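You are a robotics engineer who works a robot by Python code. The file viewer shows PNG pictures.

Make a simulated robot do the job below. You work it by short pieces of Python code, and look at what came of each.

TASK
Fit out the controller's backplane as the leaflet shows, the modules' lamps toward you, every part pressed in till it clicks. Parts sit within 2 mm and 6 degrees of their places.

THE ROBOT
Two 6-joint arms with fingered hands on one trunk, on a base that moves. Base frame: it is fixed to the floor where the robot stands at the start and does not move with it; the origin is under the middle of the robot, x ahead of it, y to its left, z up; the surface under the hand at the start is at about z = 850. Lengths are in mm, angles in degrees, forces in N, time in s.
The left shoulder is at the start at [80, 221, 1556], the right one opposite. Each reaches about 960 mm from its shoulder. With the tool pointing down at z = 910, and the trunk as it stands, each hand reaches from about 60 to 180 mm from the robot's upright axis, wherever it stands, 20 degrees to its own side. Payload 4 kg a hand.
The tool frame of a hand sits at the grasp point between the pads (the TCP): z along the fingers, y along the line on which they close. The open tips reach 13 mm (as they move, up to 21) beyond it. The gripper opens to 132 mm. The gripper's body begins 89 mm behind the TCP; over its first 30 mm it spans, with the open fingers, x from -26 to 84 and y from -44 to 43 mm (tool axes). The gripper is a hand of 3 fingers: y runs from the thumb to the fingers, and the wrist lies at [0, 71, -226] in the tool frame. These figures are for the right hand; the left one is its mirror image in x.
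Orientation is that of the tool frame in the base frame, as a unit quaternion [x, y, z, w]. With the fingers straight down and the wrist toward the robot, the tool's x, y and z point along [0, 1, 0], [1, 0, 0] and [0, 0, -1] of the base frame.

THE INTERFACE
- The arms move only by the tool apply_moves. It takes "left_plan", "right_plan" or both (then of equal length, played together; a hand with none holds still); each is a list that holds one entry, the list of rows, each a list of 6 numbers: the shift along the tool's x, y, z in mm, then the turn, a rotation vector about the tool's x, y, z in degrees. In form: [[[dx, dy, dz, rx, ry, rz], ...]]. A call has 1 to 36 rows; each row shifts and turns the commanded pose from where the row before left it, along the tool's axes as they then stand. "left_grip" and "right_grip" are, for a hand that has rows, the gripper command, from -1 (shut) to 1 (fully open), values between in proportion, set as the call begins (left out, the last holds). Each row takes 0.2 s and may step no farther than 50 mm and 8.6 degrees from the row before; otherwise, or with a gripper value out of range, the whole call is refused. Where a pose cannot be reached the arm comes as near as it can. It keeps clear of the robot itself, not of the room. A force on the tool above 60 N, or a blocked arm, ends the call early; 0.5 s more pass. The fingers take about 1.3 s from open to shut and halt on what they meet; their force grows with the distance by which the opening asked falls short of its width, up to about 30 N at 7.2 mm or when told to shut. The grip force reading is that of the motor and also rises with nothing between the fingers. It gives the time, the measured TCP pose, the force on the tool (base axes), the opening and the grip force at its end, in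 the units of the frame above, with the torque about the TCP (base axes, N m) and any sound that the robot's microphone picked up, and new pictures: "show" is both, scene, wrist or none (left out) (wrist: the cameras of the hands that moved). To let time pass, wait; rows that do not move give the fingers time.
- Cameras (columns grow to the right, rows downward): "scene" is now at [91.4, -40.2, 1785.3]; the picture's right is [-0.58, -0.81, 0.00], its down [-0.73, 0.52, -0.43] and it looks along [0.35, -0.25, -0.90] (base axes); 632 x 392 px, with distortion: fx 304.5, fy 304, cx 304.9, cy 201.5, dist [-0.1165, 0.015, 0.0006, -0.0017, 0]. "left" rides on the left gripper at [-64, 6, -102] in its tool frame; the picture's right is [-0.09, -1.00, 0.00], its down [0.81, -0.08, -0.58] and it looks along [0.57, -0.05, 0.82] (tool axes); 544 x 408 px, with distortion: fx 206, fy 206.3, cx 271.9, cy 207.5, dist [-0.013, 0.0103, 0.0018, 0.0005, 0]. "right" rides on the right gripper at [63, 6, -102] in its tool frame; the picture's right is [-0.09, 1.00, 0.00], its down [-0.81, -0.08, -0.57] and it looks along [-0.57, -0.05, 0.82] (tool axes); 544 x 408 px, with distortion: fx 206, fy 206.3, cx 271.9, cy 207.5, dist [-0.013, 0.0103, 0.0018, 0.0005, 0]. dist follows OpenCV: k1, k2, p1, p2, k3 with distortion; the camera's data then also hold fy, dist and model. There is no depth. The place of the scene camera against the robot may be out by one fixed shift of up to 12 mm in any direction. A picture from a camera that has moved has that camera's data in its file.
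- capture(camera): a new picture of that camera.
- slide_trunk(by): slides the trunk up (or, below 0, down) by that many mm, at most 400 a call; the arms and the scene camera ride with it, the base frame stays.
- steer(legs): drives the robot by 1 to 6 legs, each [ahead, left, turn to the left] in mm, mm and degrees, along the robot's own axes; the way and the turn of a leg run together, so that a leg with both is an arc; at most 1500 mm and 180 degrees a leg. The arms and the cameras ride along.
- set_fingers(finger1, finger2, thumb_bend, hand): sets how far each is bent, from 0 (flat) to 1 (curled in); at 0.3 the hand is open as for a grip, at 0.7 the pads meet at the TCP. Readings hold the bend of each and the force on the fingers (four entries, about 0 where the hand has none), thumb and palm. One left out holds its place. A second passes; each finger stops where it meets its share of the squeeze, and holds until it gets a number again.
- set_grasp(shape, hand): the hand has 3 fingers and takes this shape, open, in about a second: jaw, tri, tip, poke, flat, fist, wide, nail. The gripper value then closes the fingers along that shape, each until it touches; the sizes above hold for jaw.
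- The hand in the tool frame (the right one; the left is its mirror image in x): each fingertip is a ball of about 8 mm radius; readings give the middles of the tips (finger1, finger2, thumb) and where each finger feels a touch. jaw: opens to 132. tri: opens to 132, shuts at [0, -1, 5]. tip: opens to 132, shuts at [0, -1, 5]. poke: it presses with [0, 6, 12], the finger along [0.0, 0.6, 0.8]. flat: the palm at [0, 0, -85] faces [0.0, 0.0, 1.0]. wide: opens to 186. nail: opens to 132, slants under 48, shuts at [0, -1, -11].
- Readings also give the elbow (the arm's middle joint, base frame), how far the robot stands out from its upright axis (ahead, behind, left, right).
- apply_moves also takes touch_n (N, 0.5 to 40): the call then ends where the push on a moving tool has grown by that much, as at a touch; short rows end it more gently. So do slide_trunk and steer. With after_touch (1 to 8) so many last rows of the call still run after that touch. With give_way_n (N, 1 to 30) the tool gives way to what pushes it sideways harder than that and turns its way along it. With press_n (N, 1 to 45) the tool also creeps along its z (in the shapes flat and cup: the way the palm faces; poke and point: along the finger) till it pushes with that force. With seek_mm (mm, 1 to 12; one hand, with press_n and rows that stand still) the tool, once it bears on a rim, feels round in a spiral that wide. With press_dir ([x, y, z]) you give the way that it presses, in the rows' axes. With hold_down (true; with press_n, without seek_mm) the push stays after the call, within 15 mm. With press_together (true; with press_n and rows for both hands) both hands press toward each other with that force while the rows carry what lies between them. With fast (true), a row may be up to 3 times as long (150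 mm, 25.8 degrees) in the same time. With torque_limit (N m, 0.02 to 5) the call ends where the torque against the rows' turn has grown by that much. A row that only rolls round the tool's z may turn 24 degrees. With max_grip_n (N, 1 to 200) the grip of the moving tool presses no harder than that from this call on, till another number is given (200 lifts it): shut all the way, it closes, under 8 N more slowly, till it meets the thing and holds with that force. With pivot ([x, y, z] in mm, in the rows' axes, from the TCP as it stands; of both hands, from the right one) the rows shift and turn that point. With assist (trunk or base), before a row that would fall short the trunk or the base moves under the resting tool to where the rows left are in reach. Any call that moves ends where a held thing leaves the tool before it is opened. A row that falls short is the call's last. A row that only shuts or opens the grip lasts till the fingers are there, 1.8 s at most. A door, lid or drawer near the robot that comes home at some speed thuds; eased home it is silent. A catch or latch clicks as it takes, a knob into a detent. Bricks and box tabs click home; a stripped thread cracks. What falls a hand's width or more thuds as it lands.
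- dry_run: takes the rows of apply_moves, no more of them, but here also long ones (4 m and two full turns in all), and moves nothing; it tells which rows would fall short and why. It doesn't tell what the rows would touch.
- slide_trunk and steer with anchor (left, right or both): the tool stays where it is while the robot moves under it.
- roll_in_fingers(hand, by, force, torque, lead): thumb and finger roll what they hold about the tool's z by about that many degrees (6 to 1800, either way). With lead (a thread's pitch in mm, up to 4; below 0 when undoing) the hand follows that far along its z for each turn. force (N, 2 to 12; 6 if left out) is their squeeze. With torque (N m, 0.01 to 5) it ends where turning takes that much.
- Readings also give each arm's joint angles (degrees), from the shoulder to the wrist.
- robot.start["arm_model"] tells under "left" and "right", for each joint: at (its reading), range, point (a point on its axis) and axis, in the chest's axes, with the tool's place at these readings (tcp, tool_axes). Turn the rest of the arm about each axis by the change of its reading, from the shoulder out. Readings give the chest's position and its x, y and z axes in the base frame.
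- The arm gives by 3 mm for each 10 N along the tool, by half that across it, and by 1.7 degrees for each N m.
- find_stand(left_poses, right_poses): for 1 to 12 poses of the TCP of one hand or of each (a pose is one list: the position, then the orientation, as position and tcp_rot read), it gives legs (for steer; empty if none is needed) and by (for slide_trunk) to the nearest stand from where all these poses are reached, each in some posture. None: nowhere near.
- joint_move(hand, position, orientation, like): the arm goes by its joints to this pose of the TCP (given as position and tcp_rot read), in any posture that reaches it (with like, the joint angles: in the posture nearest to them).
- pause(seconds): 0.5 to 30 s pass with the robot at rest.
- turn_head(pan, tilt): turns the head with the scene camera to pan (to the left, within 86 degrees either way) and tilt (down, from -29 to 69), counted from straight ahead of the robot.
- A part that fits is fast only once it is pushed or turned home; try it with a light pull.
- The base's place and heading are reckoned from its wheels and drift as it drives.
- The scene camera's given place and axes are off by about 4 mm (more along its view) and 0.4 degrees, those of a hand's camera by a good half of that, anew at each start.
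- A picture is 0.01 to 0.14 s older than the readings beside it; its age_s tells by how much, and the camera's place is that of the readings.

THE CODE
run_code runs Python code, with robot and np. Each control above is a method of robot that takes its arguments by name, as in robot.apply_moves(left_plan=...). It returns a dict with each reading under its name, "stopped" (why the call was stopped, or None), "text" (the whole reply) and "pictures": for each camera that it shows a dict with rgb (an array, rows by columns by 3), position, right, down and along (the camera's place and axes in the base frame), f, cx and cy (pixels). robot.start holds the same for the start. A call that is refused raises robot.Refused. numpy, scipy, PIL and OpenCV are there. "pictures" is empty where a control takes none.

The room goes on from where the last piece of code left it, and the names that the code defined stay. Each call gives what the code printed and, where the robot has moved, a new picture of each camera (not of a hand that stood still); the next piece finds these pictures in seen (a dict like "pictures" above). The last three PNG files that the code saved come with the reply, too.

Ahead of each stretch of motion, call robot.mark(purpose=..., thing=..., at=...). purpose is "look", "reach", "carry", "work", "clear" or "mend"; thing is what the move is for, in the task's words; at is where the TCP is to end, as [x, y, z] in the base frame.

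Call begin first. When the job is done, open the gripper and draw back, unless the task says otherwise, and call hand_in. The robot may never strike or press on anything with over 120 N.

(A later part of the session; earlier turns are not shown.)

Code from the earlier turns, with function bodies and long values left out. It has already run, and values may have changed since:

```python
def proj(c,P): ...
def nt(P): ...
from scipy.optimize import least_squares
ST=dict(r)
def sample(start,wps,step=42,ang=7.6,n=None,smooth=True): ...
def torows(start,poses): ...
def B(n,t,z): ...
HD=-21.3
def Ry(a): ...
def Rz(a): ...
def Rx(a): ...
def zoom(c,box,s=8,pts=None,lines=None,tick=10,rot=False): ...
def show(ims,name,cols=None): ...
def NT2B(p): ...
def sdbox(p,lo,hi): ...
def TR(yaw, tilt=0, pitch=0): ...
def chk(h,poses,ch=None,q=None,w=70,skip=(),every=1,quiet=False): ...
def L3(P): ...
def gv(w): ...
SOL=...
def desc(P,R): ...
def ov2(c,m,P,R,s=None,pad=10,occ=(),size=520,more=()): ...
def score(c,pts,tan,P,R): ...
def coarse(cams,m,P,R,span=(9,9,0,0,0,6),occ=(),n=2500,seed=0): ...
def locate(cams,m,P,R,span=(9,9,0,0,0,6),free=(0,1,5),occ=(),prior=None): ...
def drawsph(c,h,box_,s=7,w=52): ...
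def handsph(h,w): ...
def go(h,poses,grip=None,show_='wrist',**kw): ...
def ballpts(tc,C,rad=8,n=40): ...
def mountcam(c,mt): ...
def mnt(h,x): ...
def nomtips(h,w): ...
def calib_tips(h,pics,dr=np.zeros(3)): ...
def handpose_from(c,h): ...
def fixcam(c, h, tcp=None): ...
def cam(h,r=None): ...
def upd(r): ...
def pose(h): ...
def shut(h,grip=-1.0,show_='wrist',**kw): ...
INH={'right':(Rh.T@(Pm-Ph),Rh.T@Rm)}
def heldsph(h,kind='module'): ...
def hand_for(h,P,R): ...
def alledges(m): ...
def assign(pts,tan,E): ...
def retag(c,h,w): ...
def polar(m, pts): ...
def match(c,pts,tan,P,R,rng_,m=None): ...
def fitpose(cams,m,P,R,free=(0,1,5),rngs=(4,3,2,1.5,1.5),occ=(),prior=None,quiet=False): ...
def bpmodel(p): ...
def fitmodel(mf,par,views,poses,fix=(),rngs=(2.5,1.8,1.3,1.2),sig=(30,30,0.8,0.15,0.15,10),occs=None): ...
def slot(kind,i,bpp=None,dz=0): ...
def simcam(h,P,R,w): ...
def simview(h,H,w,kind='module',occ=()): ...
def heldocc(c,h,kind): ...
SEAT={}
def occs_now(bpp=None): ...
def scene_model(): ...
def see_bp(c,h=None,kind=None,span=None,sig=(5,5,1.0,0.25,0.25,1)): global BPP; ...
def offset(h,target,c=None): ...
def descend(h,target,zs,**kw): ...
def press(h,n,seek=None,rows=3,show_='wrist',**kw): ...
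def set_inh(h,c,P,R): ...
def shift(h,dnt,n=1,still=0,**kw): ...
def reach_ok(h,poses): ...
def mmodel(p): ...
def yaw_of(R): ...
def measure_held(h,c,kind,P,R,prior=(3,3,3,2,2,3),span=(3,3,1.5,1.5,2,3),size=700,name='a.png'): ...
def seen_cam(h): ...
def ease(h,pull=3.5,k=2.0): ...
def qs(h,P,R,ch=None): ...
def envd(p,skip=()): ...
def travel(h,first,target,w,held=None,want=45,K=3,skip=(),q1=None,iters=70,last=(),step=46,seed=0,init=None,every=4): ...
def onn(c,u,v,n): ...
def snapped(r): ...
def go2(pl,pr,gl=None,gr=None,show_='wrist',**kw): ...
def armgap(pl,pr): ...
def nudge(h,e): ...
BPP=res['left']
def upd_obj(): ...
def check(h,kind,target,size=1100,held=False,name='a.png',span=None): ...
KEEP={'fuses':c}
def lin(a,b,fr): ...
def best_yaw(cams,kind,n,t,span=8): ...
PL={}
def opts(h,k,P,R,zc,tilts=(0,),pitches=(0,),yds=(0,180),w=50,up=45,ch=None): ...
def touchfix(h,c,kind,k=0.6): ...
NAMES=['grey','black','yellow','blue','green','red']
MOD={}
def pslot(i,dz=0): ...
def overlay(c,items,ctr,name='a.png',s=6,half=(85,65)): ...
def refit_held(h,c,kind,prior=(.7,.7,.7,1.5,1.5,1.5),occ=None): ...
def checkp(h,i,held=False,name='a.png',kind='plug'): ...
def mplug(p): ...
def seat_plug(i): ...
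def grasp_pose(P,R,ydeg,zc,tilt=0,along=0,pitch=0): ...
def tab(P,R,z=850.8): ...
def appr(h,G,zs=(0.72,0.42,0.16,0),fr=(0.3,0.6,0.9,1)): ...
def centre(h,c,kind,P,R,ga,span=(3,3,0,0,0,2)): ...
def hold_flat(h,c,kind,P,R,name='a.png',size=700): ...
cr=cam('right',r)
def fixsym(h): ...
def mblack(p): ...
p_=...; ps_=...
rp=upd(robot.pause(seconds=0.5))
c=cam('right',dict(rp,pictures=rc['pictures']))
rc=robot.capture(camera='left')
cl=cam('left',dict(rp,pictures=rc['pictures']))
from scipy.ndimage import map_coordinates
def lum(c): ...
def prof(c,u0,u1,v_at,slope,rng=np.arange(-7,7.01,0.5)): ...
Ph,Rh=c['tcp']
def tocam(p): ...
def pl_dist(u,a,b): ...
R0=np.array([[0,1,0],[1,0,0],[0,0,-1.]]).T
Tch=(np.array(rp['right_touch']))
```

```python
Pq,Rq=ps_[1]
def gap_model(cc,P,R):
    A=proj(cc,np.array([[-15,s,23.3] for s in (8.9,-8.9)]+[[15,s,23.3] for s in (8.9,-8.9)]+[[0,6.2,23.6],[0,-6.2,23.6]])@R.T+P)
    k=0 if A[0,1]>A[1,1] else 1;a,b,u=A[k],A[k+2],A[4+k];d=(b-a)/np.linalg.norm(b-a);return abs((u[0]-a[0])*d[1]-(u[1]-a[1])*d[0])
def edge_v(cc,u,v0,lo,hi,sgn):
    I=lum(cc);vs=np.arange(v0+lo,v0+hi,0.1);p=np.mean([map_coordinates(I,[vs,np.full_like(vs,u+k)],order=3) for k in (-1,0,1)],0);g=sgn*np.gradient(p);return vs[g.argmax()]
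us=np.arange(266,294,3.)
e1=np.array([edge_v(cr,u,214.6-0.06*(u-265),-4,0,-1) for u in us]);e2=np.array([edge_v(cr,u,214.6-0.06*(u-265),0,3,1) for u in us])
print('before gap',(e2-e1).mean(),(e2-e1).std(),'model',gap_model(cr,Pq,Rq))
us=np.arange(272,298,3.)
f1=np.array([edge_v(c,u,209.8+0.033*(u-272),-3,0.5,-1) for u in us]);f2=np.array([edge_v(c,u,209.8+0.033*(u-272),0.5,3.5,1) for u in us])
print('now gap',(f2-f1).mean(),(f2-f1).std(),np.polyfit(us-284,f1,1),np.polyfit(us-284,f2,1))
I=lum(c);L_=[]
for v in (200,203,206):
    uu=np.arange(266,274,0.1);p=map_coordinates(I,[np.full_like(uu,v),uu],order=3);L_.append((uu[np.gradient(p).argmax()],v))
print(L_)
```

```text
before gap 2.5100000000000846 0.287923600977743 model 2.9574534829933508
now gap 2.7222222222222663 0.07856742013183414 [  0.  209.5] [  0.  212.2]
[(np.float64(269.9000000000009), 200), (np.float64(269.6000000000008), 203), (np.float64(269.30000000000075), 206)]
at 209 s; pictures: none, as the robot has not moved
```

```python
def mk(x):
    R=Rz(x[3])@Rx(x[4])@Ry(-x[5])@R0;return x[:3]-R@[0,0,23.3],R
def f(x):
    p,R=mk(x);W=lambda q:p+R@np.array(q,float);e=[]
    e+=[pl_dist((u,v-0.2),W([-11.2,-6.2,23.6]),W([11,-6.2,23.6]))/0.25 for u,v in zip(us,f1)]
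    e+=[pl_dist((u,v+0.2),W([-15,-8.9,23.3]),W([15,-8.9,23.3]))/0.25 for u,v in zip(us,f2)]
    e+=[pl_dist(u,W([-11.2,-6.2,23.6]),W([-11.2,6.2,23.6]))/0.15 for u in L_]
    q=(Tch-p)@R;e+=[(q[2,0]+15.5)/0.5,(q[1,0]-15.5)/0.8,sdbox(q[:1],[-15.9,-8.9,7.6],[15.9,8.9,23.3])[0]/0.8,x[4]/8,(x[5]+2)/8]
    return e
s=least_squares(f,[-4.7,6.7,1.5,9,2,0]);print(s.x,np.sqrt(np.diag(np.linalg.inv(s.jac.T@s.jac))),s.cost)
INH['right']=mk(s.x);print(INH['right'][0],((Tch-INH['right'][0])@INH['right'][1]))
def see_mod(h,c,i,kind='plug'):
    m,oc=see_bp(c,h,kind);k=NAMES[i-1];Pb,Rb=BPP
    others=oc+[(SOL[kk],Pb+Rb@p,Rb) for nm,(kk,p) in SEAT.items() if nm!=k]+[(SOL['bp'],Pb,Rb)]
    MOD[i]=fitpose([c],'module',Pb+Rb@SEAT[k][1],Rb,range(6),(1.5,1.2,1.2),others,prior=(.6,.4,.3,.3,.3,.5));return others
def mask1(c):
    # the curled finger hides more than the usual mask
    P,R=c['tcp'];S=np.array([[11.6,y,z,rr] for y,z,rr in ((-3,-4,9.5),(5,-8,10),(13,-12,11),(22,-17,12),(32,-30,13))],float);S[:,:3]=S[:,:3]@R.T+P
    c['fs']=np.vstack([c['fs'],S]);return c
see_mod('right',mask1(c),2);offset('right',pslot(2),c)
ps=[hand_for('right',*pslot(2,z)) for z in (22,15,11.5)]
print(torows(pose('right'),ps),[nt(p[0]) for p in ps],qs('right',*ps[-1]))
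```

```text
[-4.9  6.8  1.5 10.1  4.3 -1.7] [0.8 0.1 1.2 1.6 2.2 2.2] 2.816876238426982
[-3.9  5.1 24.7] [[-14.3   8.7  21. ]
 [ 15.1  -4.1  20.5]
 [-15.8   1.3  21.4]]
fit d [0.22, -0.06, 0.52, -0.02, -0.27, -0.02] sd [0.07, 0.08, 0.16, 0.07, 0.07, 0.04] n 1745 med|res| 0.18
  bp nt [377.13, -610.34, 851.02] yaw -0.3 tilt(n,t) [-0.3, 0.0]
fit d [0.08, 0.34, 0.05, -0.13, 0.01, 0.1] sd [0.25, 0.26, 0.27, 0.24, 0.26, 0.33] n 225 med|res| 0.13
  part - seat: d [1.49, -7.55, 28.31] rot [-3.05, 3.75, -10.92]
[[5.468582759254913, -3.5201683757680033, 5.336897739454365, -4.757127908415686, 3.1220727406957813, -10.531736779496368], [0.29316990914747754, -0.4866508931514264, 6.976906356872359, 0.0, 0.0, 0.0], [0.1465849545737929, -0.24332544657570299, 3.488453178436064, 0.0, 0.0, 0.0]] [array([ 393.7, -553.5,  963.5]), array([ 393.7, -553.5,  956.5]), array([ 393.7, -553.5,  953. ])] [array([ -42.5,   -1.5,  107.4,  -17.5,  -74.1, -146.8])]
at 209 s; pictures: none, as the robot has not moved
```

```python
robot.mark(purpose='mend',thing='black plug',at=L3(hand_for('right',*pslot(2))[0]))
ps=lin(pose('right'),hand_for('right',*pslot(2,20)),(0.5,1))+[hand_for('right',*pslot(2,z)) for z in (14.5,11.5)]
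r=go('right',ps)
c=mask1(cam('right',r));print(r['right_fingertips'],r['right_finger forces'],r['right_touch'],r['right_bend'])
others=see_mod('right',c,2);offset('right',pslot(2),c);o=heldocc(c,'right','bplug')
c2=dict(c);del c2['fs']
overlay(c2,[('bplug',o[1],o[2],occs_now(),(0,255,0)),('module',*MOD[2],others,(255,0,255))],o[1]+[0,0,8],s=8,half=(65,55))
```

```text
t 210.2 stopped: None
right pos [ 161.6 -659.6  953.1] F [-0.1  0.   1.1] w 20.5 gf 29.9 q [ -43.4   -2.2  108.6  -18.   -74.9 -146.1]
  > right joints allow a turn about the tool's z of: [70.0, -20.0]
  nt [ 390.4 -555.4  953.6] err [-3.3 -1.9  0.6] rot err [-0.11, 0.21, -0.12]
[[11.8, -4.4, -3.0], [-13.0, 22.8, 4.9], [0.1, -15.4, 2.1]] [1.1, 22.1, 0.1, 0.0, 21.6, 0.0] [[6.4, -6.1, 1.7], [-10.7, 21.4, 4.6], [-0.4, -9.5, 1.9]] [0.77, 0.62, 0.64]
fit d [0.2, 0.07, 0.45, 0.1, -0.4, 0.01] sd [0.06, 0.07, 0.12, 0.06, 0.06, 0.04] n 1935 med|res| 0.18
  bp nt [377.74, -611.04, 850.95] yaw -0.3 tilt(n,t) [-0.4, -0.1]
fit d [0.25, 0.18, 0.06, -0.1, 0.04, 0.17] sd [0.27, 0.27, 0.28, 0.25, 0.27, 0.39] n 99 med|res| 0.18
  part - seat: d [3.98, 0.94, 12.05] rot [0.26, -0.3, -0.23]
at 210 s; pictures: scene, right, a.png
```

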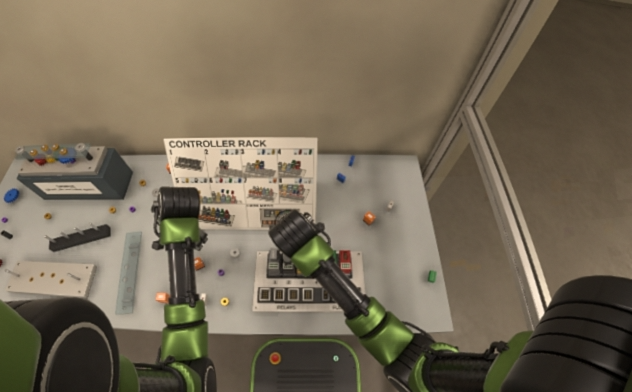

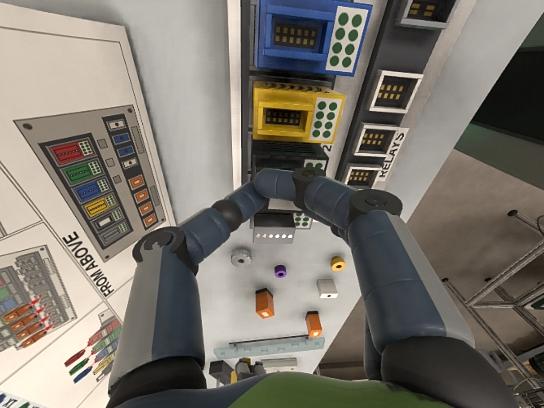

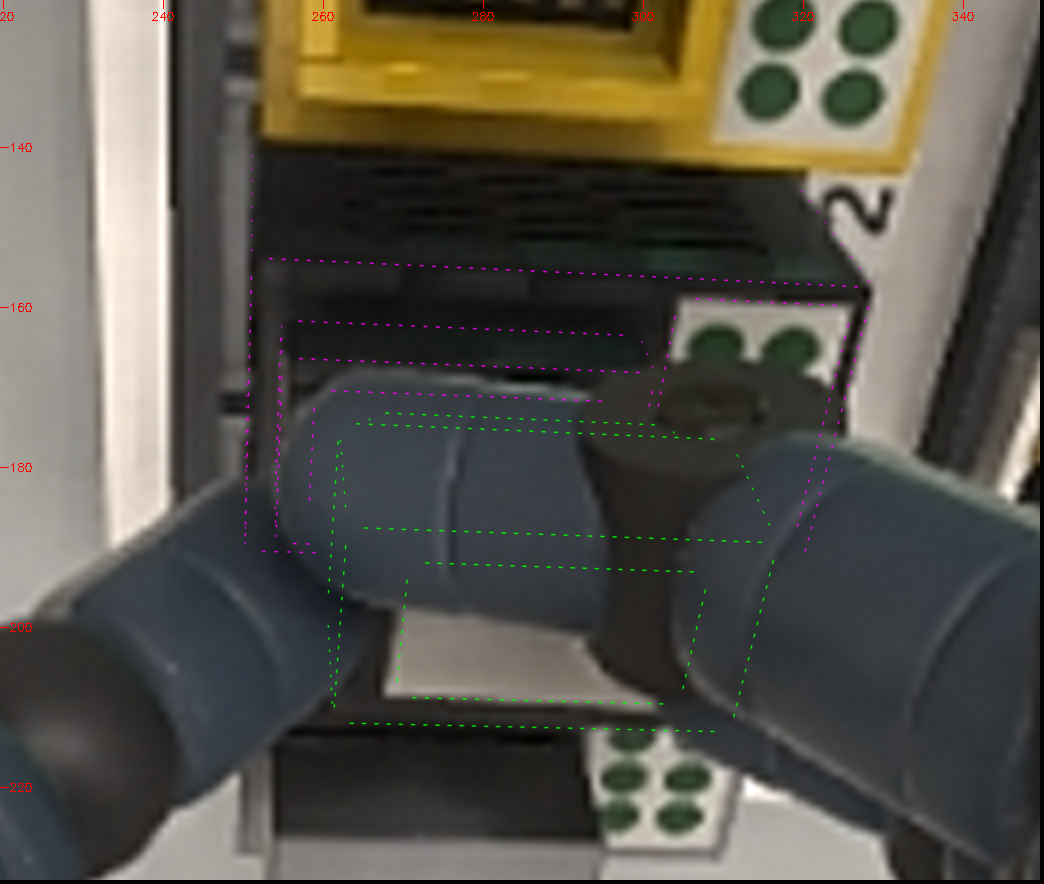

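```python
def refit_black(c,Tch,x0):
    Ph,Rh=c['tcp'];tc=lambda p:proj(c,np.atleast_2d(p)@Rh.T+Ph)
    def pd(u,a,b):
        A,Bq=tc(a)[0],tc(b)[0];d=(Bq-A)/np.linalg.norm(Bq-A);return (u[0]-A[0])*d[1]-(u[1]-A[1])*d[0]
    p,R=mk(x0);W=lambda q:p+R@np.array(q,float);a,b=tc(W([-11.2,-6.2,23.6]))[0],tc(W([11.2,-6.2,23.6]))[0]
    us=np.arange(round(a[0])+2,round(a[0])+28,3.);f1=np.array([edge_v(c,u,np.interp(u,[a[0],b[0]],[a[1],b[1]]),-2.5,2,-1) for u in us])
    I=lum(c);L_=[]
    for v in (a[1]-8.5,a[1]-5.5,a[1]-2.8):
        uu=np.arange(a[0]-4,a[0]+5,0.1);pp=map_coordinates(I,[np.full_like(uu,v),uu],order=3);L_.append((uu[np.gradient(pp).argmax()],v))
    def f(x):
        p,R=mk(x);W=lambda q:p+R@np.array(q,float)
        e=[pd((u,v-0.2),W([-11.2,-6.2,23.6]),W([11,-6.2,23.6]))/0.25 for u,v in zip(us,f1)]+[pd(u,W([-11.2,-6.2,23.6]),W([-11.2,6.2,23.6]))/0.15 for u in L_]
        q=(Tch-p)@R;return e+[(q[2,0]+15.5)/0.5,(q[1,0]-15.5)/0.8,sdbox(q[:1],[-15.9,-8.9,7.6],[15.9,8.9,23.3])[0]/0.8]+list((x-x0)/np.array([1,2,1,2,2,2]))
    s=least_squares(f,x0);print('  x',s.x,'cost %.1f'%s.cost);INH['right']=mk(s.x);return s.x
xb=refit_black(c,np.array(r['right_touch']),s.x);offset('right',pslot(2),c)
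r=descend('right',pslot(2),[11,10,9.5])
c=mask1(cam('right',r));print(r['right_fingertips'],r['right_finger forces'],r['right_touch'],r['right_bend'])
xb=refit_black(c,np.array(r['right_touch']),xb)
others=see_mod('right',c,2);offset('right',pslot(2),c);o=heldocc(c,'right','bplug')
c2=dict(c);del c2['fs']
overlay(c2,[('bplug',o[1],o[2],occs_now(),(0,255,0)),('module',*MOD[2],others,(255,0,255))],o[1]+[0,0,8],s=8,half=(65,55))
```

```text
x [-4.9  6.2  1.7 12.   4.2 -2.1] cost 4.1
  part - seat: d [3.5, 1.03, 11.74] rot [0.82, -0.56, -2.1]
t 210.9 stopped: None
right pos [ 166.3 -659.4  950.9] F [ 0.1 -0.5 -0.5] w 19.9 gf 30.2 q [ -42.8   -2.3  108.2  -16.6  -73.  -148.4]
  > right joints allow a turn about the tool's z of: [70.0, -20.0]
  nt [ 393.9 -553.9  951.5] err [0.1 0.6 0.1] rot err [-0.27, -0.01, 0.09]
[[12.2, -2.7, -2.8], [-13.0, 22.8, 4.9], [0.1, -15.4, 2.1]] [2.0, 22.2, 0.0, 0.1, 21.4, 0.0] [[5.3, -5.2, 1.2], [-11.2, 21.8, 5.9], [-1.4, -9.8, 1.9]] [0.76, 0.62, 0.64]
  x [-5.1  6.2  2.  12.1  4.1 -1.9] cost 5.5
fit d [0.15, 0.1, 0.35, 0.13, -0.38, -0.0] sd [0.06, 0.07, 0.12, 0.06, 0.06, 0.04] n 2028 med|res| 0.18
  bp nt [377.75, -610.36, 850.85] yaw -0.3 tilt(n,t) [-0.4, -0.1]
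fit d [0.15, 0.2, 0.01, -0.08, -0.02, 0.01] sd [0.27, 0.27, 0.28, 0.25, 0.27, 0.41] n 98 med|res| 0.19
  part - seat: d [-0.11, -0.12, 9.44] rot [0.08, -0.03, 0.16]
at 211 s; pictures: scene, right, a.png
```

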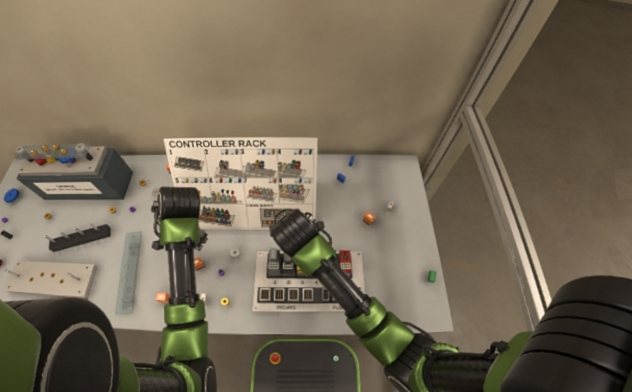

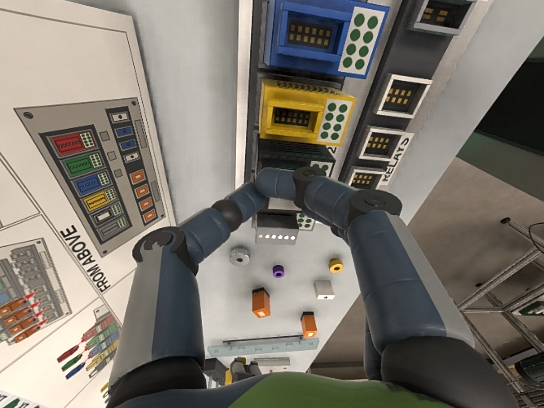

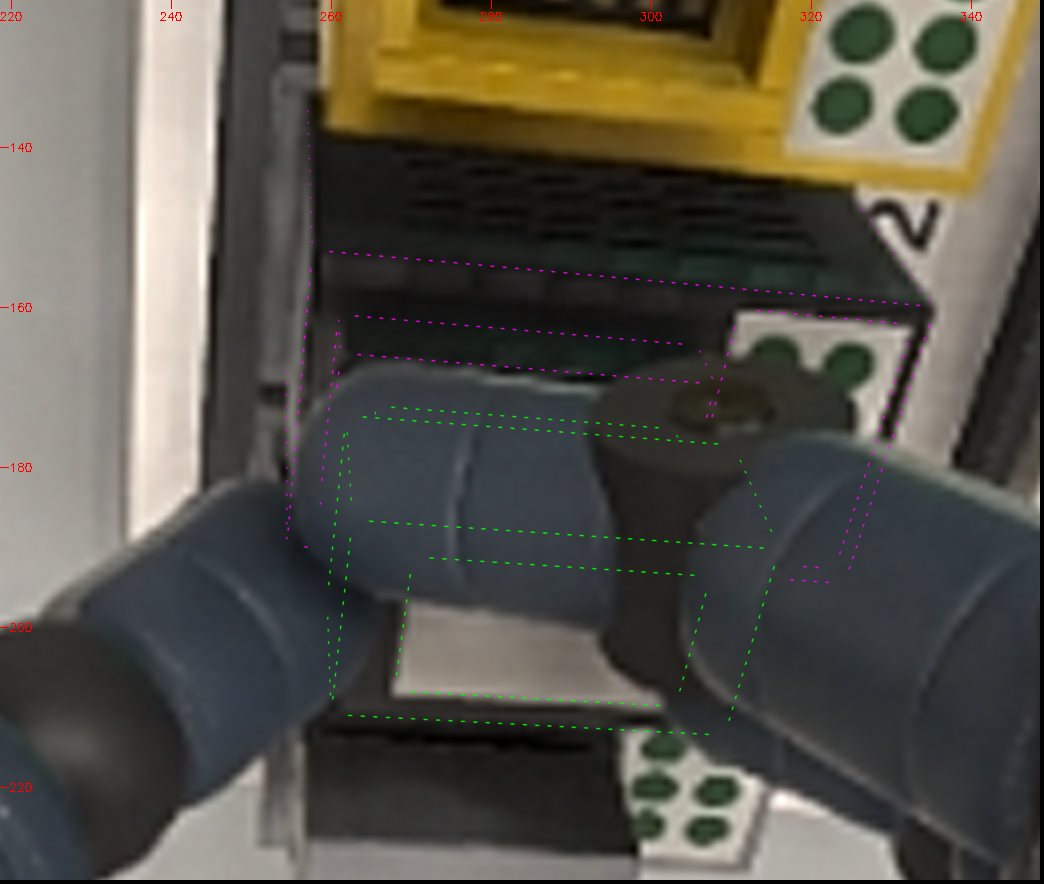

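```python
P,R=pose('right')
r=go('right',[(P+[0,0,-d],R) for d in (1.2,2.4,3.6,4.8,6,7.2,8.4,9.6)],touch_n=4)
c=mask1(cam('right',r));print(r['right_fingertips'],r['right_finger forces'],r['right_touch'],r['right_bend'])
xb=refit_black(c,np.array(r['right_touch']),xb)
others=see_mod('right',c,2);offset('right',pslot(2),c);o=heldocc(c,'right','bplug')
c2=dict(c);del c2['fs']
overlay(c2,[('bplug',o[1],o[2],occs_now(),(0,255,0)),('module',*MOD[2],others,(255,0,255))],o[1]+[0,0,8],s=8,half=(65,55))
```

```text
t 212.7 stopped: stopped in row 6 (right hand): the force on the tool changed by as much as was asked; the commanded pose now lies on the row's line, as far along as the tool got
right pos [ 165.  -660.   947.4] F [-1.5 -0.1 -0.4] w 20.1 gf 29.5 q [ -42.8   -2.4  107.7  -16.6  -72.4 -148.2]
  > right joints allow a turn about the tool's z of: [70.0, -20.0]
  > stopped in row 6 (right hand): the force on the tool changed by as much as was asked; the commanded pose now lies on the row's line, as far along as the tool got
  nt [ 393.2 -554.3  948.2] err [-0.7 -0.4  6.2] rot err [-0.02, 0.24, 0.03]
[[12.2, -2.7, -2.8], [-13.0, 22.8, 4.9], [0.1, -15.4, 2.1]] [2.1, 23.4, 0.0, 0.1, 21.9, 0.0] [[6.7, -5.1, 0.8], [-9.9, 21.2, 6.9], [-1.5, -9.7, 1.4]] [0.76, 0.62, 0.64]
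  x [-5.   6.2  1.7 12.5  4.4 -1.9] cost 2.8
fit d [0.24, 0.01, 1.08, 0.1, -0.22, -0.01] sd [0.06, 0.07, 0.11, 0.06, 0.06, 0.04] n 2074 med|res| 0.18
  bp nt [377.39, -610.55, 851.58] yaw -0.3 tilt(n,t) [-0.2, -0.1]
fit d [0.11, 0.16, -0.01, -0.05, 0.01, -0.09] sd [0.29, 0.28, 0.28, 0.26, 0.28, 0.45] n 77 med|res| 0.21
  part - seat: d [0.4, 0.23, 5.74] rot [0.22, 0.14, -0.17]
at 213 s; pictures: scene, right, a.png
```

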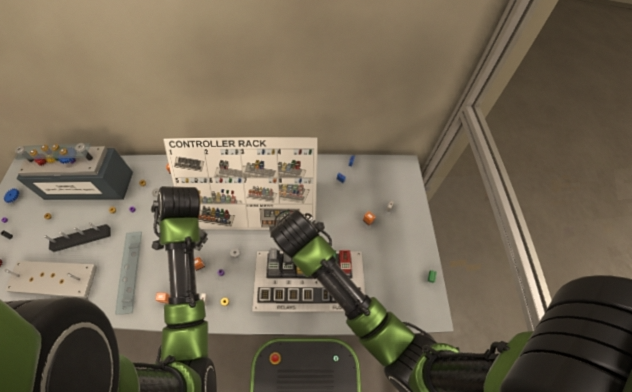

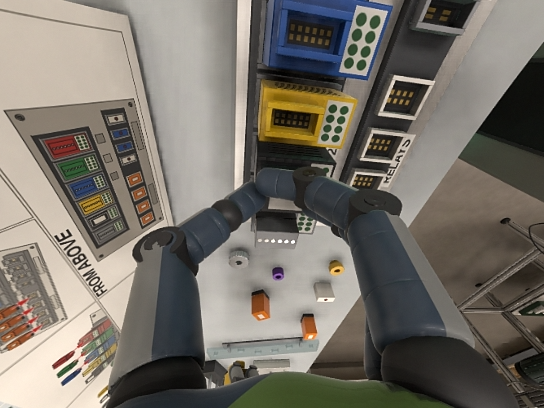

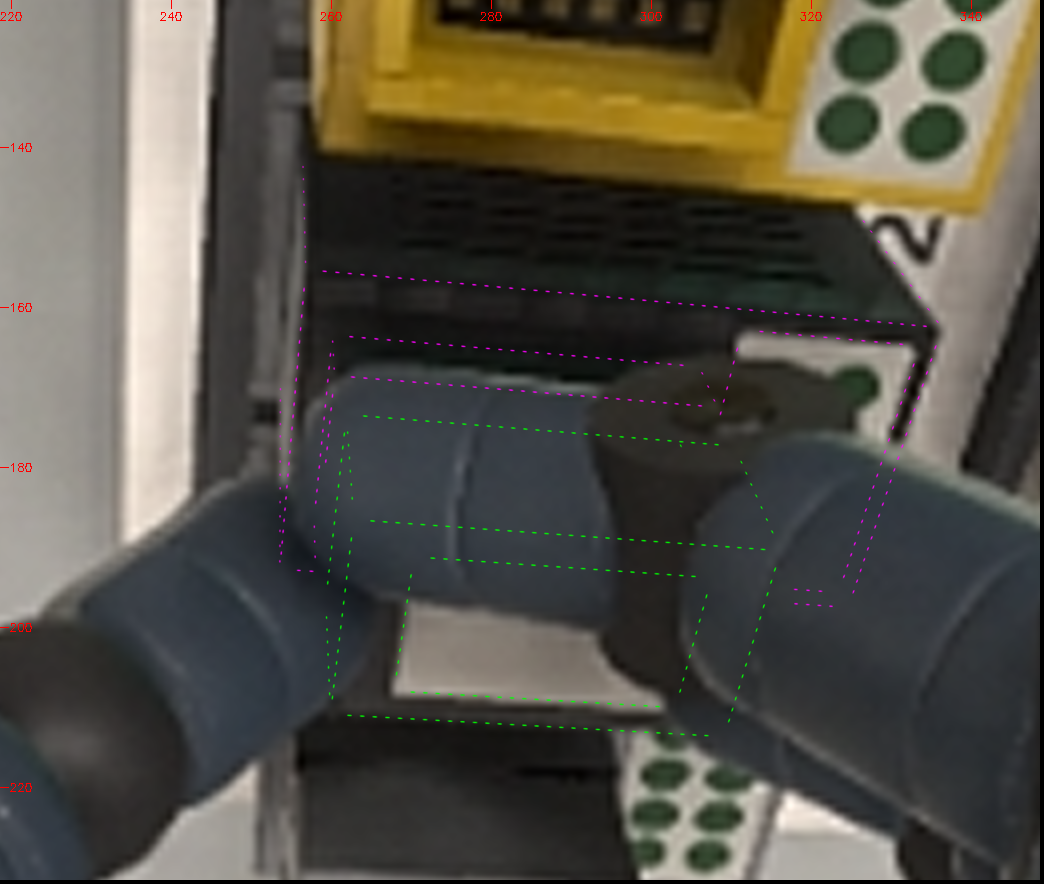

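```python
robot.mark(purpose='work',thing='black plug',at=L3(hand_for('right',*pslot(2))[0]))
r=press('right',16,rows=5);print(snapped(r))
c=mask1(cam('right',r));print(r['right_fingertips'],r['right_finger forces'],r['right_touch'],r['right_bend'])
others=see_mod('right',c,2);offset('right',pslot(2),c)
c2=dict(c);del c2['fs']
overlay(c2,[('bplug',*pslot(2),occs_now(),(0,255,0)),('module',*MOD[2],others,(255,0,255))],pslot(2)[0]+[0,0,8],s=8,half=(65,55))
```

```text
t 214.1 stopped: None
right pos [ 164.3 -659.9  940. ] F [-4.2 -0.1 12.3] w 20.5 gf 30.3 q [ -42.5   -2.5  106.6  -16.4  -71.  -148. ]
  > right joints allow a turn about the tool's z of: [80.0, -20.0]
  > heard: snap
  moved [ 0.3 -0.4 -7.6] T [0.08, 0.16, 0.02] [('left_mean force', [0.33, -0.18, -0.03]), ('right_mean force', [-3.31, 0.21, 7.98])]
True
[[12.2, -2.7, -2.8], [-11.3, 22.6, 3.8], [0.1, -15.4, 2.1]] [3.6, 25.0, 0.1, 0.0, 21.2, 0.0] [[6.0, -4.4, 1.3], [-9.7, 20.8, 6.5], [-1.3, -8.8, 1.8]] [0.76, 0.62, 0.64]
fit d [0.1, 0.21, 0.04, 0.22, -0.36, 0.03] sd [0.06, 0.06, 0.1, 0.06, 0.05, 0.04] n 2113 med|res| 0.18
  bp nt [377.49, -610.53, 850.54] yaw -0.4 tilt(n,t) [-0.4, -0.2]
fit d [0.24, 0.15, -0.0, -0.05, -0.02, 0.08] sd [0.29, 0.3, 0.29, 0.26, 0.28, 0.43] n 64 med|res| 0.27
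  part - seat: d [0.23, 0.35, -0.94] rot [-0.05, 0.11, -0.25]
at 214 s; pictures: scene, right, a.png
```

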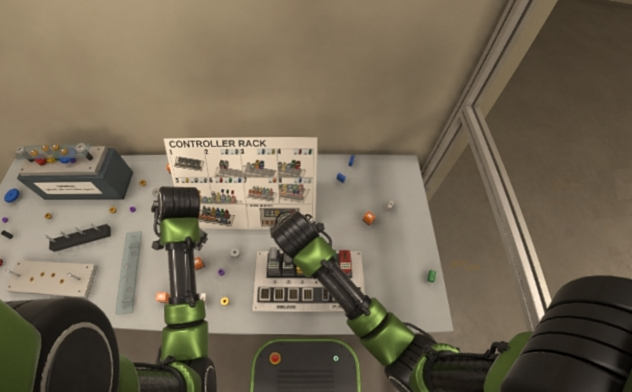

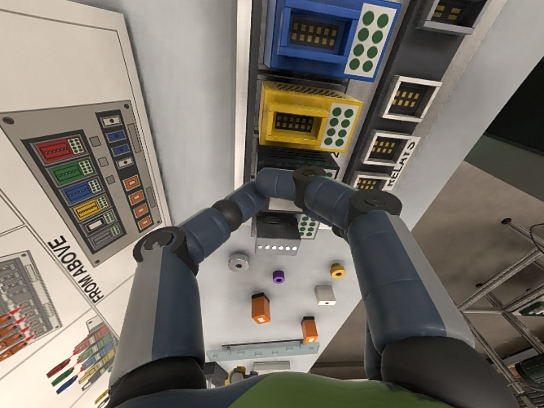

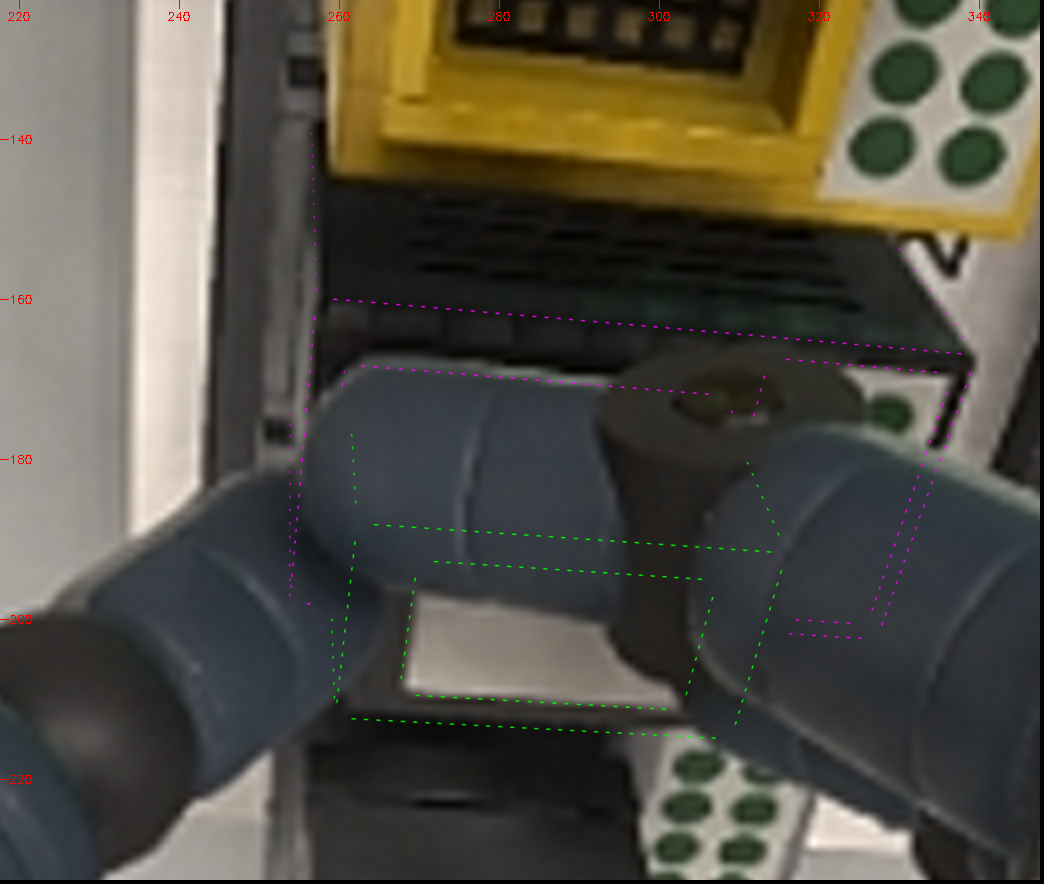

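```python
r2=ease('right',1.5,2.0)
robot.mark(purpose='clear',thing='black plug',at=L3(pose('right')[0]+[0,0,35]))
r=shut('right',gv(58));c=cam('right',r)
m,oc=see_bp(c,span=(2,3,0,0,0,1));Pb,Rb=BPP
others=[(SOL['plug'],*pslot(2))]+[(SOL[kk],Pb+Rb@p,Rb) for nm,(kk,p) in SEAT.items() if nm!='black']+[(SOL['bp'],Pb,Rb)]
MOD[2]=fitpose([c],'module',Pb+Rb@SEAT['black'][1],Rb,range(6),(2,1.5,1.2,1.2),others,prior=(.6,.4,.3,.3,.3,.5))
P,R=fitpose([c],'bplug',*pslot(2),range(6),(2,1.5,1.2),occs_now(),prior=(.5,.4,2,1,1,1))
overlay(c,[('bplug',*pslot(2),occs_now(),(0,255,0)),('module',*MOD[2],others,(255,0,255))],pslot(2)[0]+[0,0,8],s=8,half=(65,55))
seat_plug(2)
```

```text
t 214.7 stopped: None
right pos [ 164.2 -659.8  940.4] F [-0.8  0.9  0.4] w 20.2 gf 30.1 q [ -42.7   -2.6  106.8  -16.5  -71.3 -148. ]
  > right joints allow a turn about the tool's z of: [70.0, -20.0]
  nt [ 392.7 -555.1  940.4] err [-0.8 -0.4 -7.1] rot err [-0.32, 0.07, 0.26]
t 216.2 stopped: None
right pos [ 165.  -659.3  941.1] F [ 0.8  0.1 -0.5] w 57.8 gf 0.0 q [ -42.7   -2.7  106.9  -16.7  -71.3 -147.9]
  > right joints allow a turn about the tool's z of: [70.0, -20.0]
  tips [[12.1, 36.0, 5.5], [-12.0, 36.5, 5.0], [0.9, -38.0, 4.1]] ff [0.0, 0.0, 0.0, 0.0, 0.0, 0.1] T [0.03, 0.01, 0.0] nt [ 393.3 -554.8  941.4]
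fit d [0.07, 0.15, 0.14, 0.15, -0.15, 0.02] sd [0.05, 0.06, 0.1, 0.06, 0.05, 0.03] n 2410 med|res| 0.17
  bp nt [377.28, -610.35, 850.64] yaw -0.2 tilt(n,t) [-0.2, -0.2]
fit d [0.13, 0.22, 0.04, -0.12, 0.01, 0.0] sd [0.25, 0.28, 0.27, 0.26, 0.26, 0.38] n 106 med|res| 0.14
fit d [-0.03, -0.05, -0.59, 0.4, 0.27, -0.04] sd [0.28, 0.35, 0.5, 0.66, 0.7, 0.66] n 130 med|res| 0.22
at 216 s; pictures: scene, right, a.png
```

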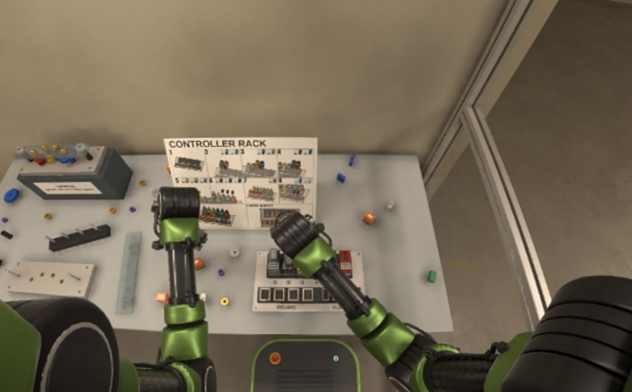

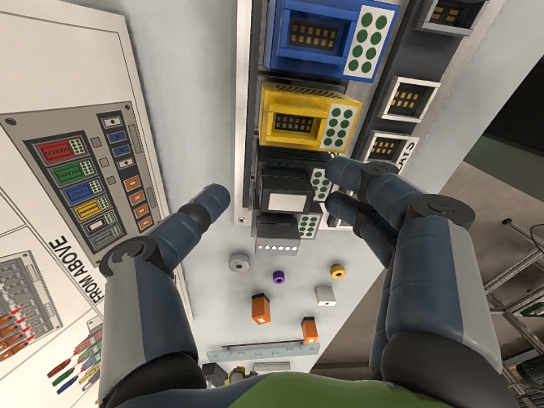

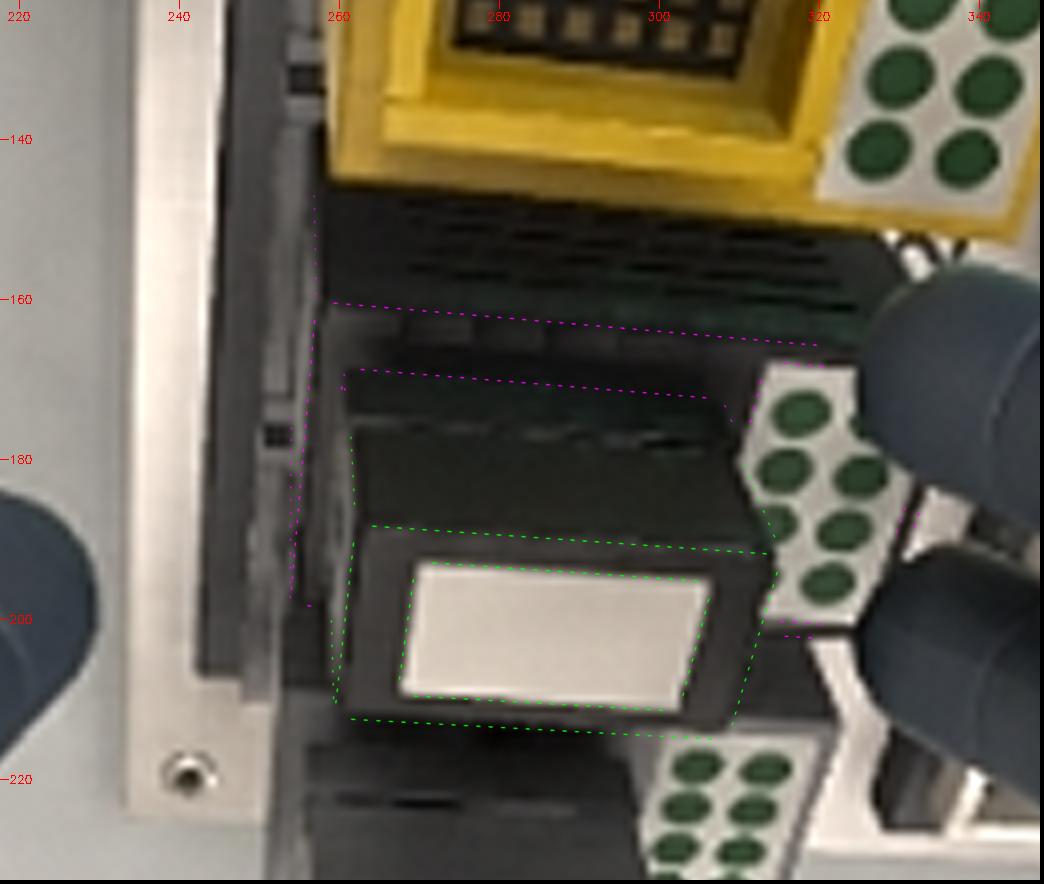

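```python
GRa=(-90,15.5,0,0,0);GR=grasp_pose(*PL['green'],*GRa);preR=(GR[0]+NT2B(np.array([0,3,40.])),GR[1]);print(qs('right',*preR))
P,R=pose('right')
pr=sample(pose('right'),[(P+NT2B(np.array([0,-3,34.])),R),(B(380,-700,980),TR(145,6)),(B(350,-900,950),TR(100,2)),preR],step=46,ang=8.3)
chk('right',pr,w=58,every=2);n=len(pr)
T=hand_for('left',*pslot(3,36));print(nt(T[0]),qs('left',*T))
pl=sample(pose('left'),[(B(395,-440,988),TR(-152,2,-4)),(B(387,-540,986),TR(-173,2,-4)),T],n=n-2);pl=[pose('left')]*2+pl
chk('left',pl,w=32,every=2);print(n,armgap(pl,pr))
```

```text
[array([ 15.6, -12.1, 110. , -40.4, -98.1, -92.8])]
0 [ 393.3 -559.4  975.8] [ -41.9   -1.9  111.7  -16.6  -77.  -148.6] e0.0 27 finger-pblack
2 [ 390.8 -593.   978.6] [ -40.7   -5.2  115.4  -24.6  -80.6 -135.1] e0.0 33 finger-pblack
4 [ 385.5 -648.6  979.8] [ -36.2  -10.4  120.3  -30.   -83.8 -124.6] e0.0 40 finger-blue
6 [ 379.  -708.4  979.9] [ -29.8  -14.9  124.   -34.   -86.8 -116. ] e0.0 40 finger-red
8 [ 368.8 -781.3  973.3] [ -19.1  -18.   125.4  -36.   -89.5 -111.9] e0.0 40 finger-red
10 [ 356.8 -858.5  960.2] [  -5.3  -19.2  124.2  -37.1  -89.7 -109.8] e0.0 85 finger-bpl
12 [ 347.5 -914.7  944.9] [   5.2  -17.3  120.1  -38.8  -92.1 -105.2] e0.0 61 finger-pgreen
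14 [ 340.6 -954.5  923.1] [ 12.8 -14.  113.8 -40.1 -95.9 -97.6] e0.0 33 finger-fence
15 [ 337.8 -969.2  910.2] [ 15.6 -12.1 110.  -40.4 -98.1 -92.8] e0.0 20 finger-fence
worst (19.7, 'finger-fence', 15) max e 0.0 min margin 12
[ 385.8 -589.5  971.1] [array([ -40.8,   -4.6,  113.8,  -25. ,  -82.7, -143.8])]
0 [ 410.  -289.6  972.1] [   7.    -7.6  117.2  -30.4  -89.9 -127.4] e0.0 74 finger-rel2
2 [ 408.  -307.3  975.6] [   4.2   -8.6  118.7  -29.8  -89.5 -129.3] e0.0 77 finger-rel2
4 [ 404.1 -344.5  981.6] [  -2.   -10.3  121.3  -28.7  -88.7 -132.7] e0.0 90 finger-rel2
6 [ 400.2 -383.9  985.8] [  -8.8  -11.3  122.8  -27.8  -88.1 -135.4] e0.0 93 finger-pgrey
8 [ 396.3 -425.1  987.8] [ -16.   -11.5  123.4  -26.9  -87.4 -137.8] e0.0 60 finger-pgrey
10 [ 392.4 -468.2  987.8] [ -23.1  -10.9  122.9  -25.9  -86.4 -140. ] e0.0 36 finger-pgrey
12 [ 388.5 -514.2  986.9] [ -30.1   -9.4  121.3  -24.7  -85.3 -142.1] e0.0 32 finger-pgrey
14 [ 386.2 -564.5  980.6] [ -37.4   -6.4  117.3  -24.6  -84.1 -143.7] e0.0 25 finger-pblack
15 [ 385.8 -589.5  971.1] [ -40.8   -4.6  113.8  -25.   -82.7 -143.8] e0.0 25 finger-pblack
worst (24.8, 'finger-pblack', 15) max e 0.0 min margin 17
16 [128, 134, 135, 138, 141, 145, 146, 149, 159, 171, 183, 192, 197, 201, 194, 182]
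at 216 s; pictures: none, as the robot has not moved
```

```python
robot.mark(purpose='carry',thing='yellow plug',at=L3(hand_for('left',*pslot(3))[0]))
r=go2(pl,pr)
print(r['left_fingertips'],r['left_finger forces'],r['left_touch'])
cr=cam('right',r);PL['green']=locate([cr],'plug',*tab(*PL['green']),span=(5,5,0,0,0,5));show([ov2(cr,'plug',*PL['green'])],'b.png')
c=checkp('left',3,held=True);touchfix('left',c,'plug',0.5);offset('left',pslot(3),c)
```

```text
t 220.8 stopped: None
left pos [ 144.5 -691.3  970.6] F [-0.4  0.4  0.3] w 27.3 gf 20.7 q [ -41.    -5.   114.4  -25.2  -82.6 -143.7]
right pos [  -35.9 -1027.8   908.5] F [-0.2  0.6 -0.3] w 58.2 gf 0.1 q [ 15.6 -12.3 110.2 -40.1 -98.  -93. ]
  > left joints allow a turn about the tool's z of: [20.0, -60.0]
  > right joints allow a turn about the tool's z of: [20.0, -70.0]
   left nt [ 386.  -591.2  971.3] err [ 0.2 -1.7  0.2]
   right nt [ 340.  -970.2  909. ] err [ 2.3 -1.  -1.2]
[[-11.4, 19.1, 4.6], [11.7, 20.2, 6.2], [-0.2, -23.5, 3.6]] [7.6, 11.6, 0.0, 0.0, 19.6, 0.1] [[-7.3, 16.1, 3.4], [11.6, 15.0, 5.0], [0.5, -17.2, 4.1]]
fit d [0.0, 0.19, -1.33] sd [0.24, 0.14, 0.82] n 71 med|res| 0.18
   nt [337.7, -971.19, 850.8] yaw 160.3 tilt(n,t) [0.0, 0.0]
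fit d [-0.18, 0.13, 0.25, -0.39, -1.08, 1.23] sd [0.37, 0.32, 0.44, 0.66, 1.01, 0.74] n 126 med|res| 0.19
  inh [ 2.5 -1.6 17.6]
fit d [0.03, -0.15, 0.73, -0.36, 0.09, 0.01] sd [0.08, 0.06, 0.13, 0.06, 0.06, 0.03] n 2124 med|res| 0.19
  bp nt [376.68, -610.59, 851.23] yaw -0.2 tilt(n,t) [0.1, 0.4]
fit d [-0.09, -0.32, 0.08, 0.24, -0.01, 0.05] sd [0.26, 0.26, 0.28, 0.24, 0.27, 0.38] n 165 med|res| 0.10
   held - seat (n,t,z): [0.65, -1.83, 35.96] [0.76, 0.8, 1.0]
   seen - seat (n,t,z): [0.65, -1.83, 35.96] [0.76, 0.8, 1.0]
  touch-model dx [-0.5  0.5] dy [0.8 0.3] thumb [-16.3  -0.8  12.8]
  inh [ 2.5 -1.6 17.6]
  part - seat: d [-0.65, 1.82, 35.97] rot [-0.76, -0.8, 1.0]
at 221 s; pictures: scene, right, left, b.png, a.png
```

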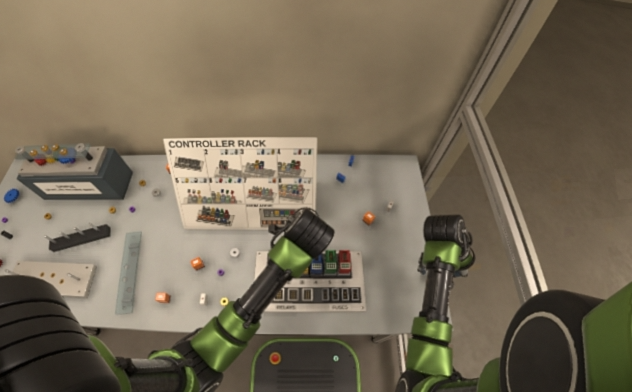

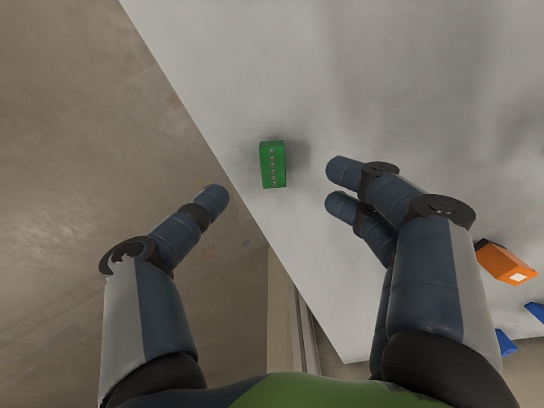

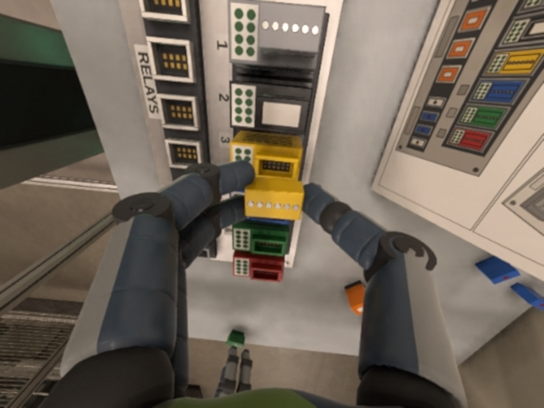

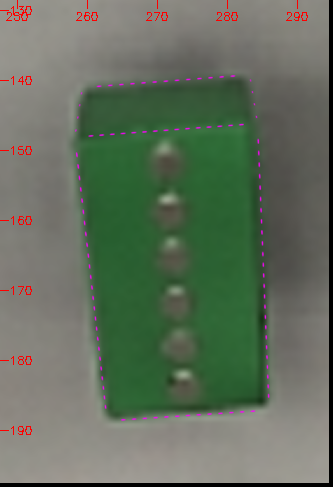

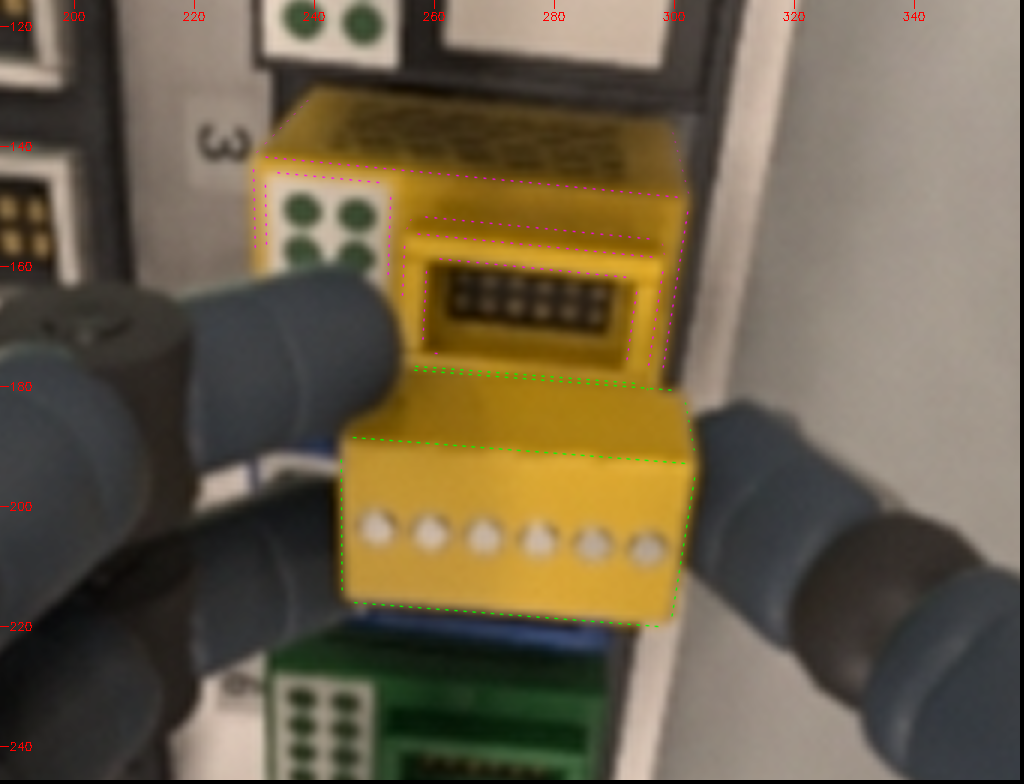

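```python
GR=grasp_pose(*PL['green'],*GRa)
r=go2([hand_for('left',*pslot(3,z)) for z in (27,18,12,10.5)],appr('right',GR),gr=36)
print(r['left_fingertips'],r['left_finger forces'],r['left_touch'])
cr=cam('right',r);Pg,Rg,eR=centre('right',cr,'plug',*PL['green'],GRa);show([ov2(cr,'plug',Pg,Rg,pad=30)],'b.png')
c=checkp('left',3,held=True);touchfix('left',c,'plug',0.4);offset('left',pslot(3),c)
```

```text
t 222.0 stopped: None
left pos [ 144.8 -688.5  945.8] F [-0.4 -0.1  0.6] w 27.3 gf 20.7 q [ -40.7   -6.9  111.8  -25.   -77.2 -142.3]
right pos [  -38.3 -1025.4   870.6] F [-0.4 -0.2  0.3] w 36.1 gf 0.1 q [ 15.6 -12.4 103.9 -39.9 -93.7 -87.7]
  > left joints allow a turn about the tool's z of: [20.0, -60.0]
  > right joints allow a turn about the tool's z of: [30.0, -70.0]
   left nt [ 384.7 -588.1  946. ] err [-0.4  1.1  0.2]
   right nt [ 337.1 -969.9  870.8] err [-0.9  0.3  0.5]
[[-11.4, 19.1, 4.6], [11.7, 20.2, 6.2], [-0.2, -23.5, 3.6]] [7.5, 11.5, 0.0, 0.0, 19.4, 0.0] [[-7.5, 15.8, 3.8], [10.9, 15.2, 4.7], [-0.2, -16.7, 3.5]]
fit d [-0.12, 0.21, -0.27, -0.39] sd [0.35, 0.13, 0.57, 0.68] n 104 med|res| 0.19
   nt [337.48, -971.21, 850.53] yaw 161.0 tilt(n,t) [0.0, 0.0]
   right e [-0.7 -0.1  0.8] rot [ 0.   0.1 -1. ]
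fit d [-0.08, -0.07, 0.37, 0.12, 0.07, 0.5] sd [0.38, 0.27, 0.44, 0.51, 1.03, 0.72] n 125 med|res| 0.15
  inh [ 2.4 -1.7 17.3]
fit d [-0.01, -0.11, 0.5, -0.27, 0.09, -0.0] sd [0.07, 0.05, 0.1, 0.05, 0.05, 0.03] n 2376 med|res| 0.18
  bp nt [376.85, -609.81, 851.0] yaw -0.2 tilt(n,t) [0.1, 0.3]
fit d [-0.18, -0.33, 0.08, 0.2, -0.02, 0.14] sd [0.29, 0.26, 0.29, 0.24, 0.27, 0.36] n 135 med|res| 0.14
   held - seat (n,t,z): [-0.36, 0.4, 11.29] [-0.22, -0.06, 0.6]
   seen - seat (n,t,z): [-0.36, 0.4, 11.29] [-0.22, -0.06, 0.6]
  touch-model dx [-0.8 -0.2] dy [0.5 0.7] thumb [-15.8  -1.2  13.1]
  inh [ 2.2 -1.7 17. ]
  part - seat: d [0.36, -0.59, 11.6] rot [0.22, 0.06, 0.6]
at 222 s; pictures: scene, right, left, b.png, a.png
```

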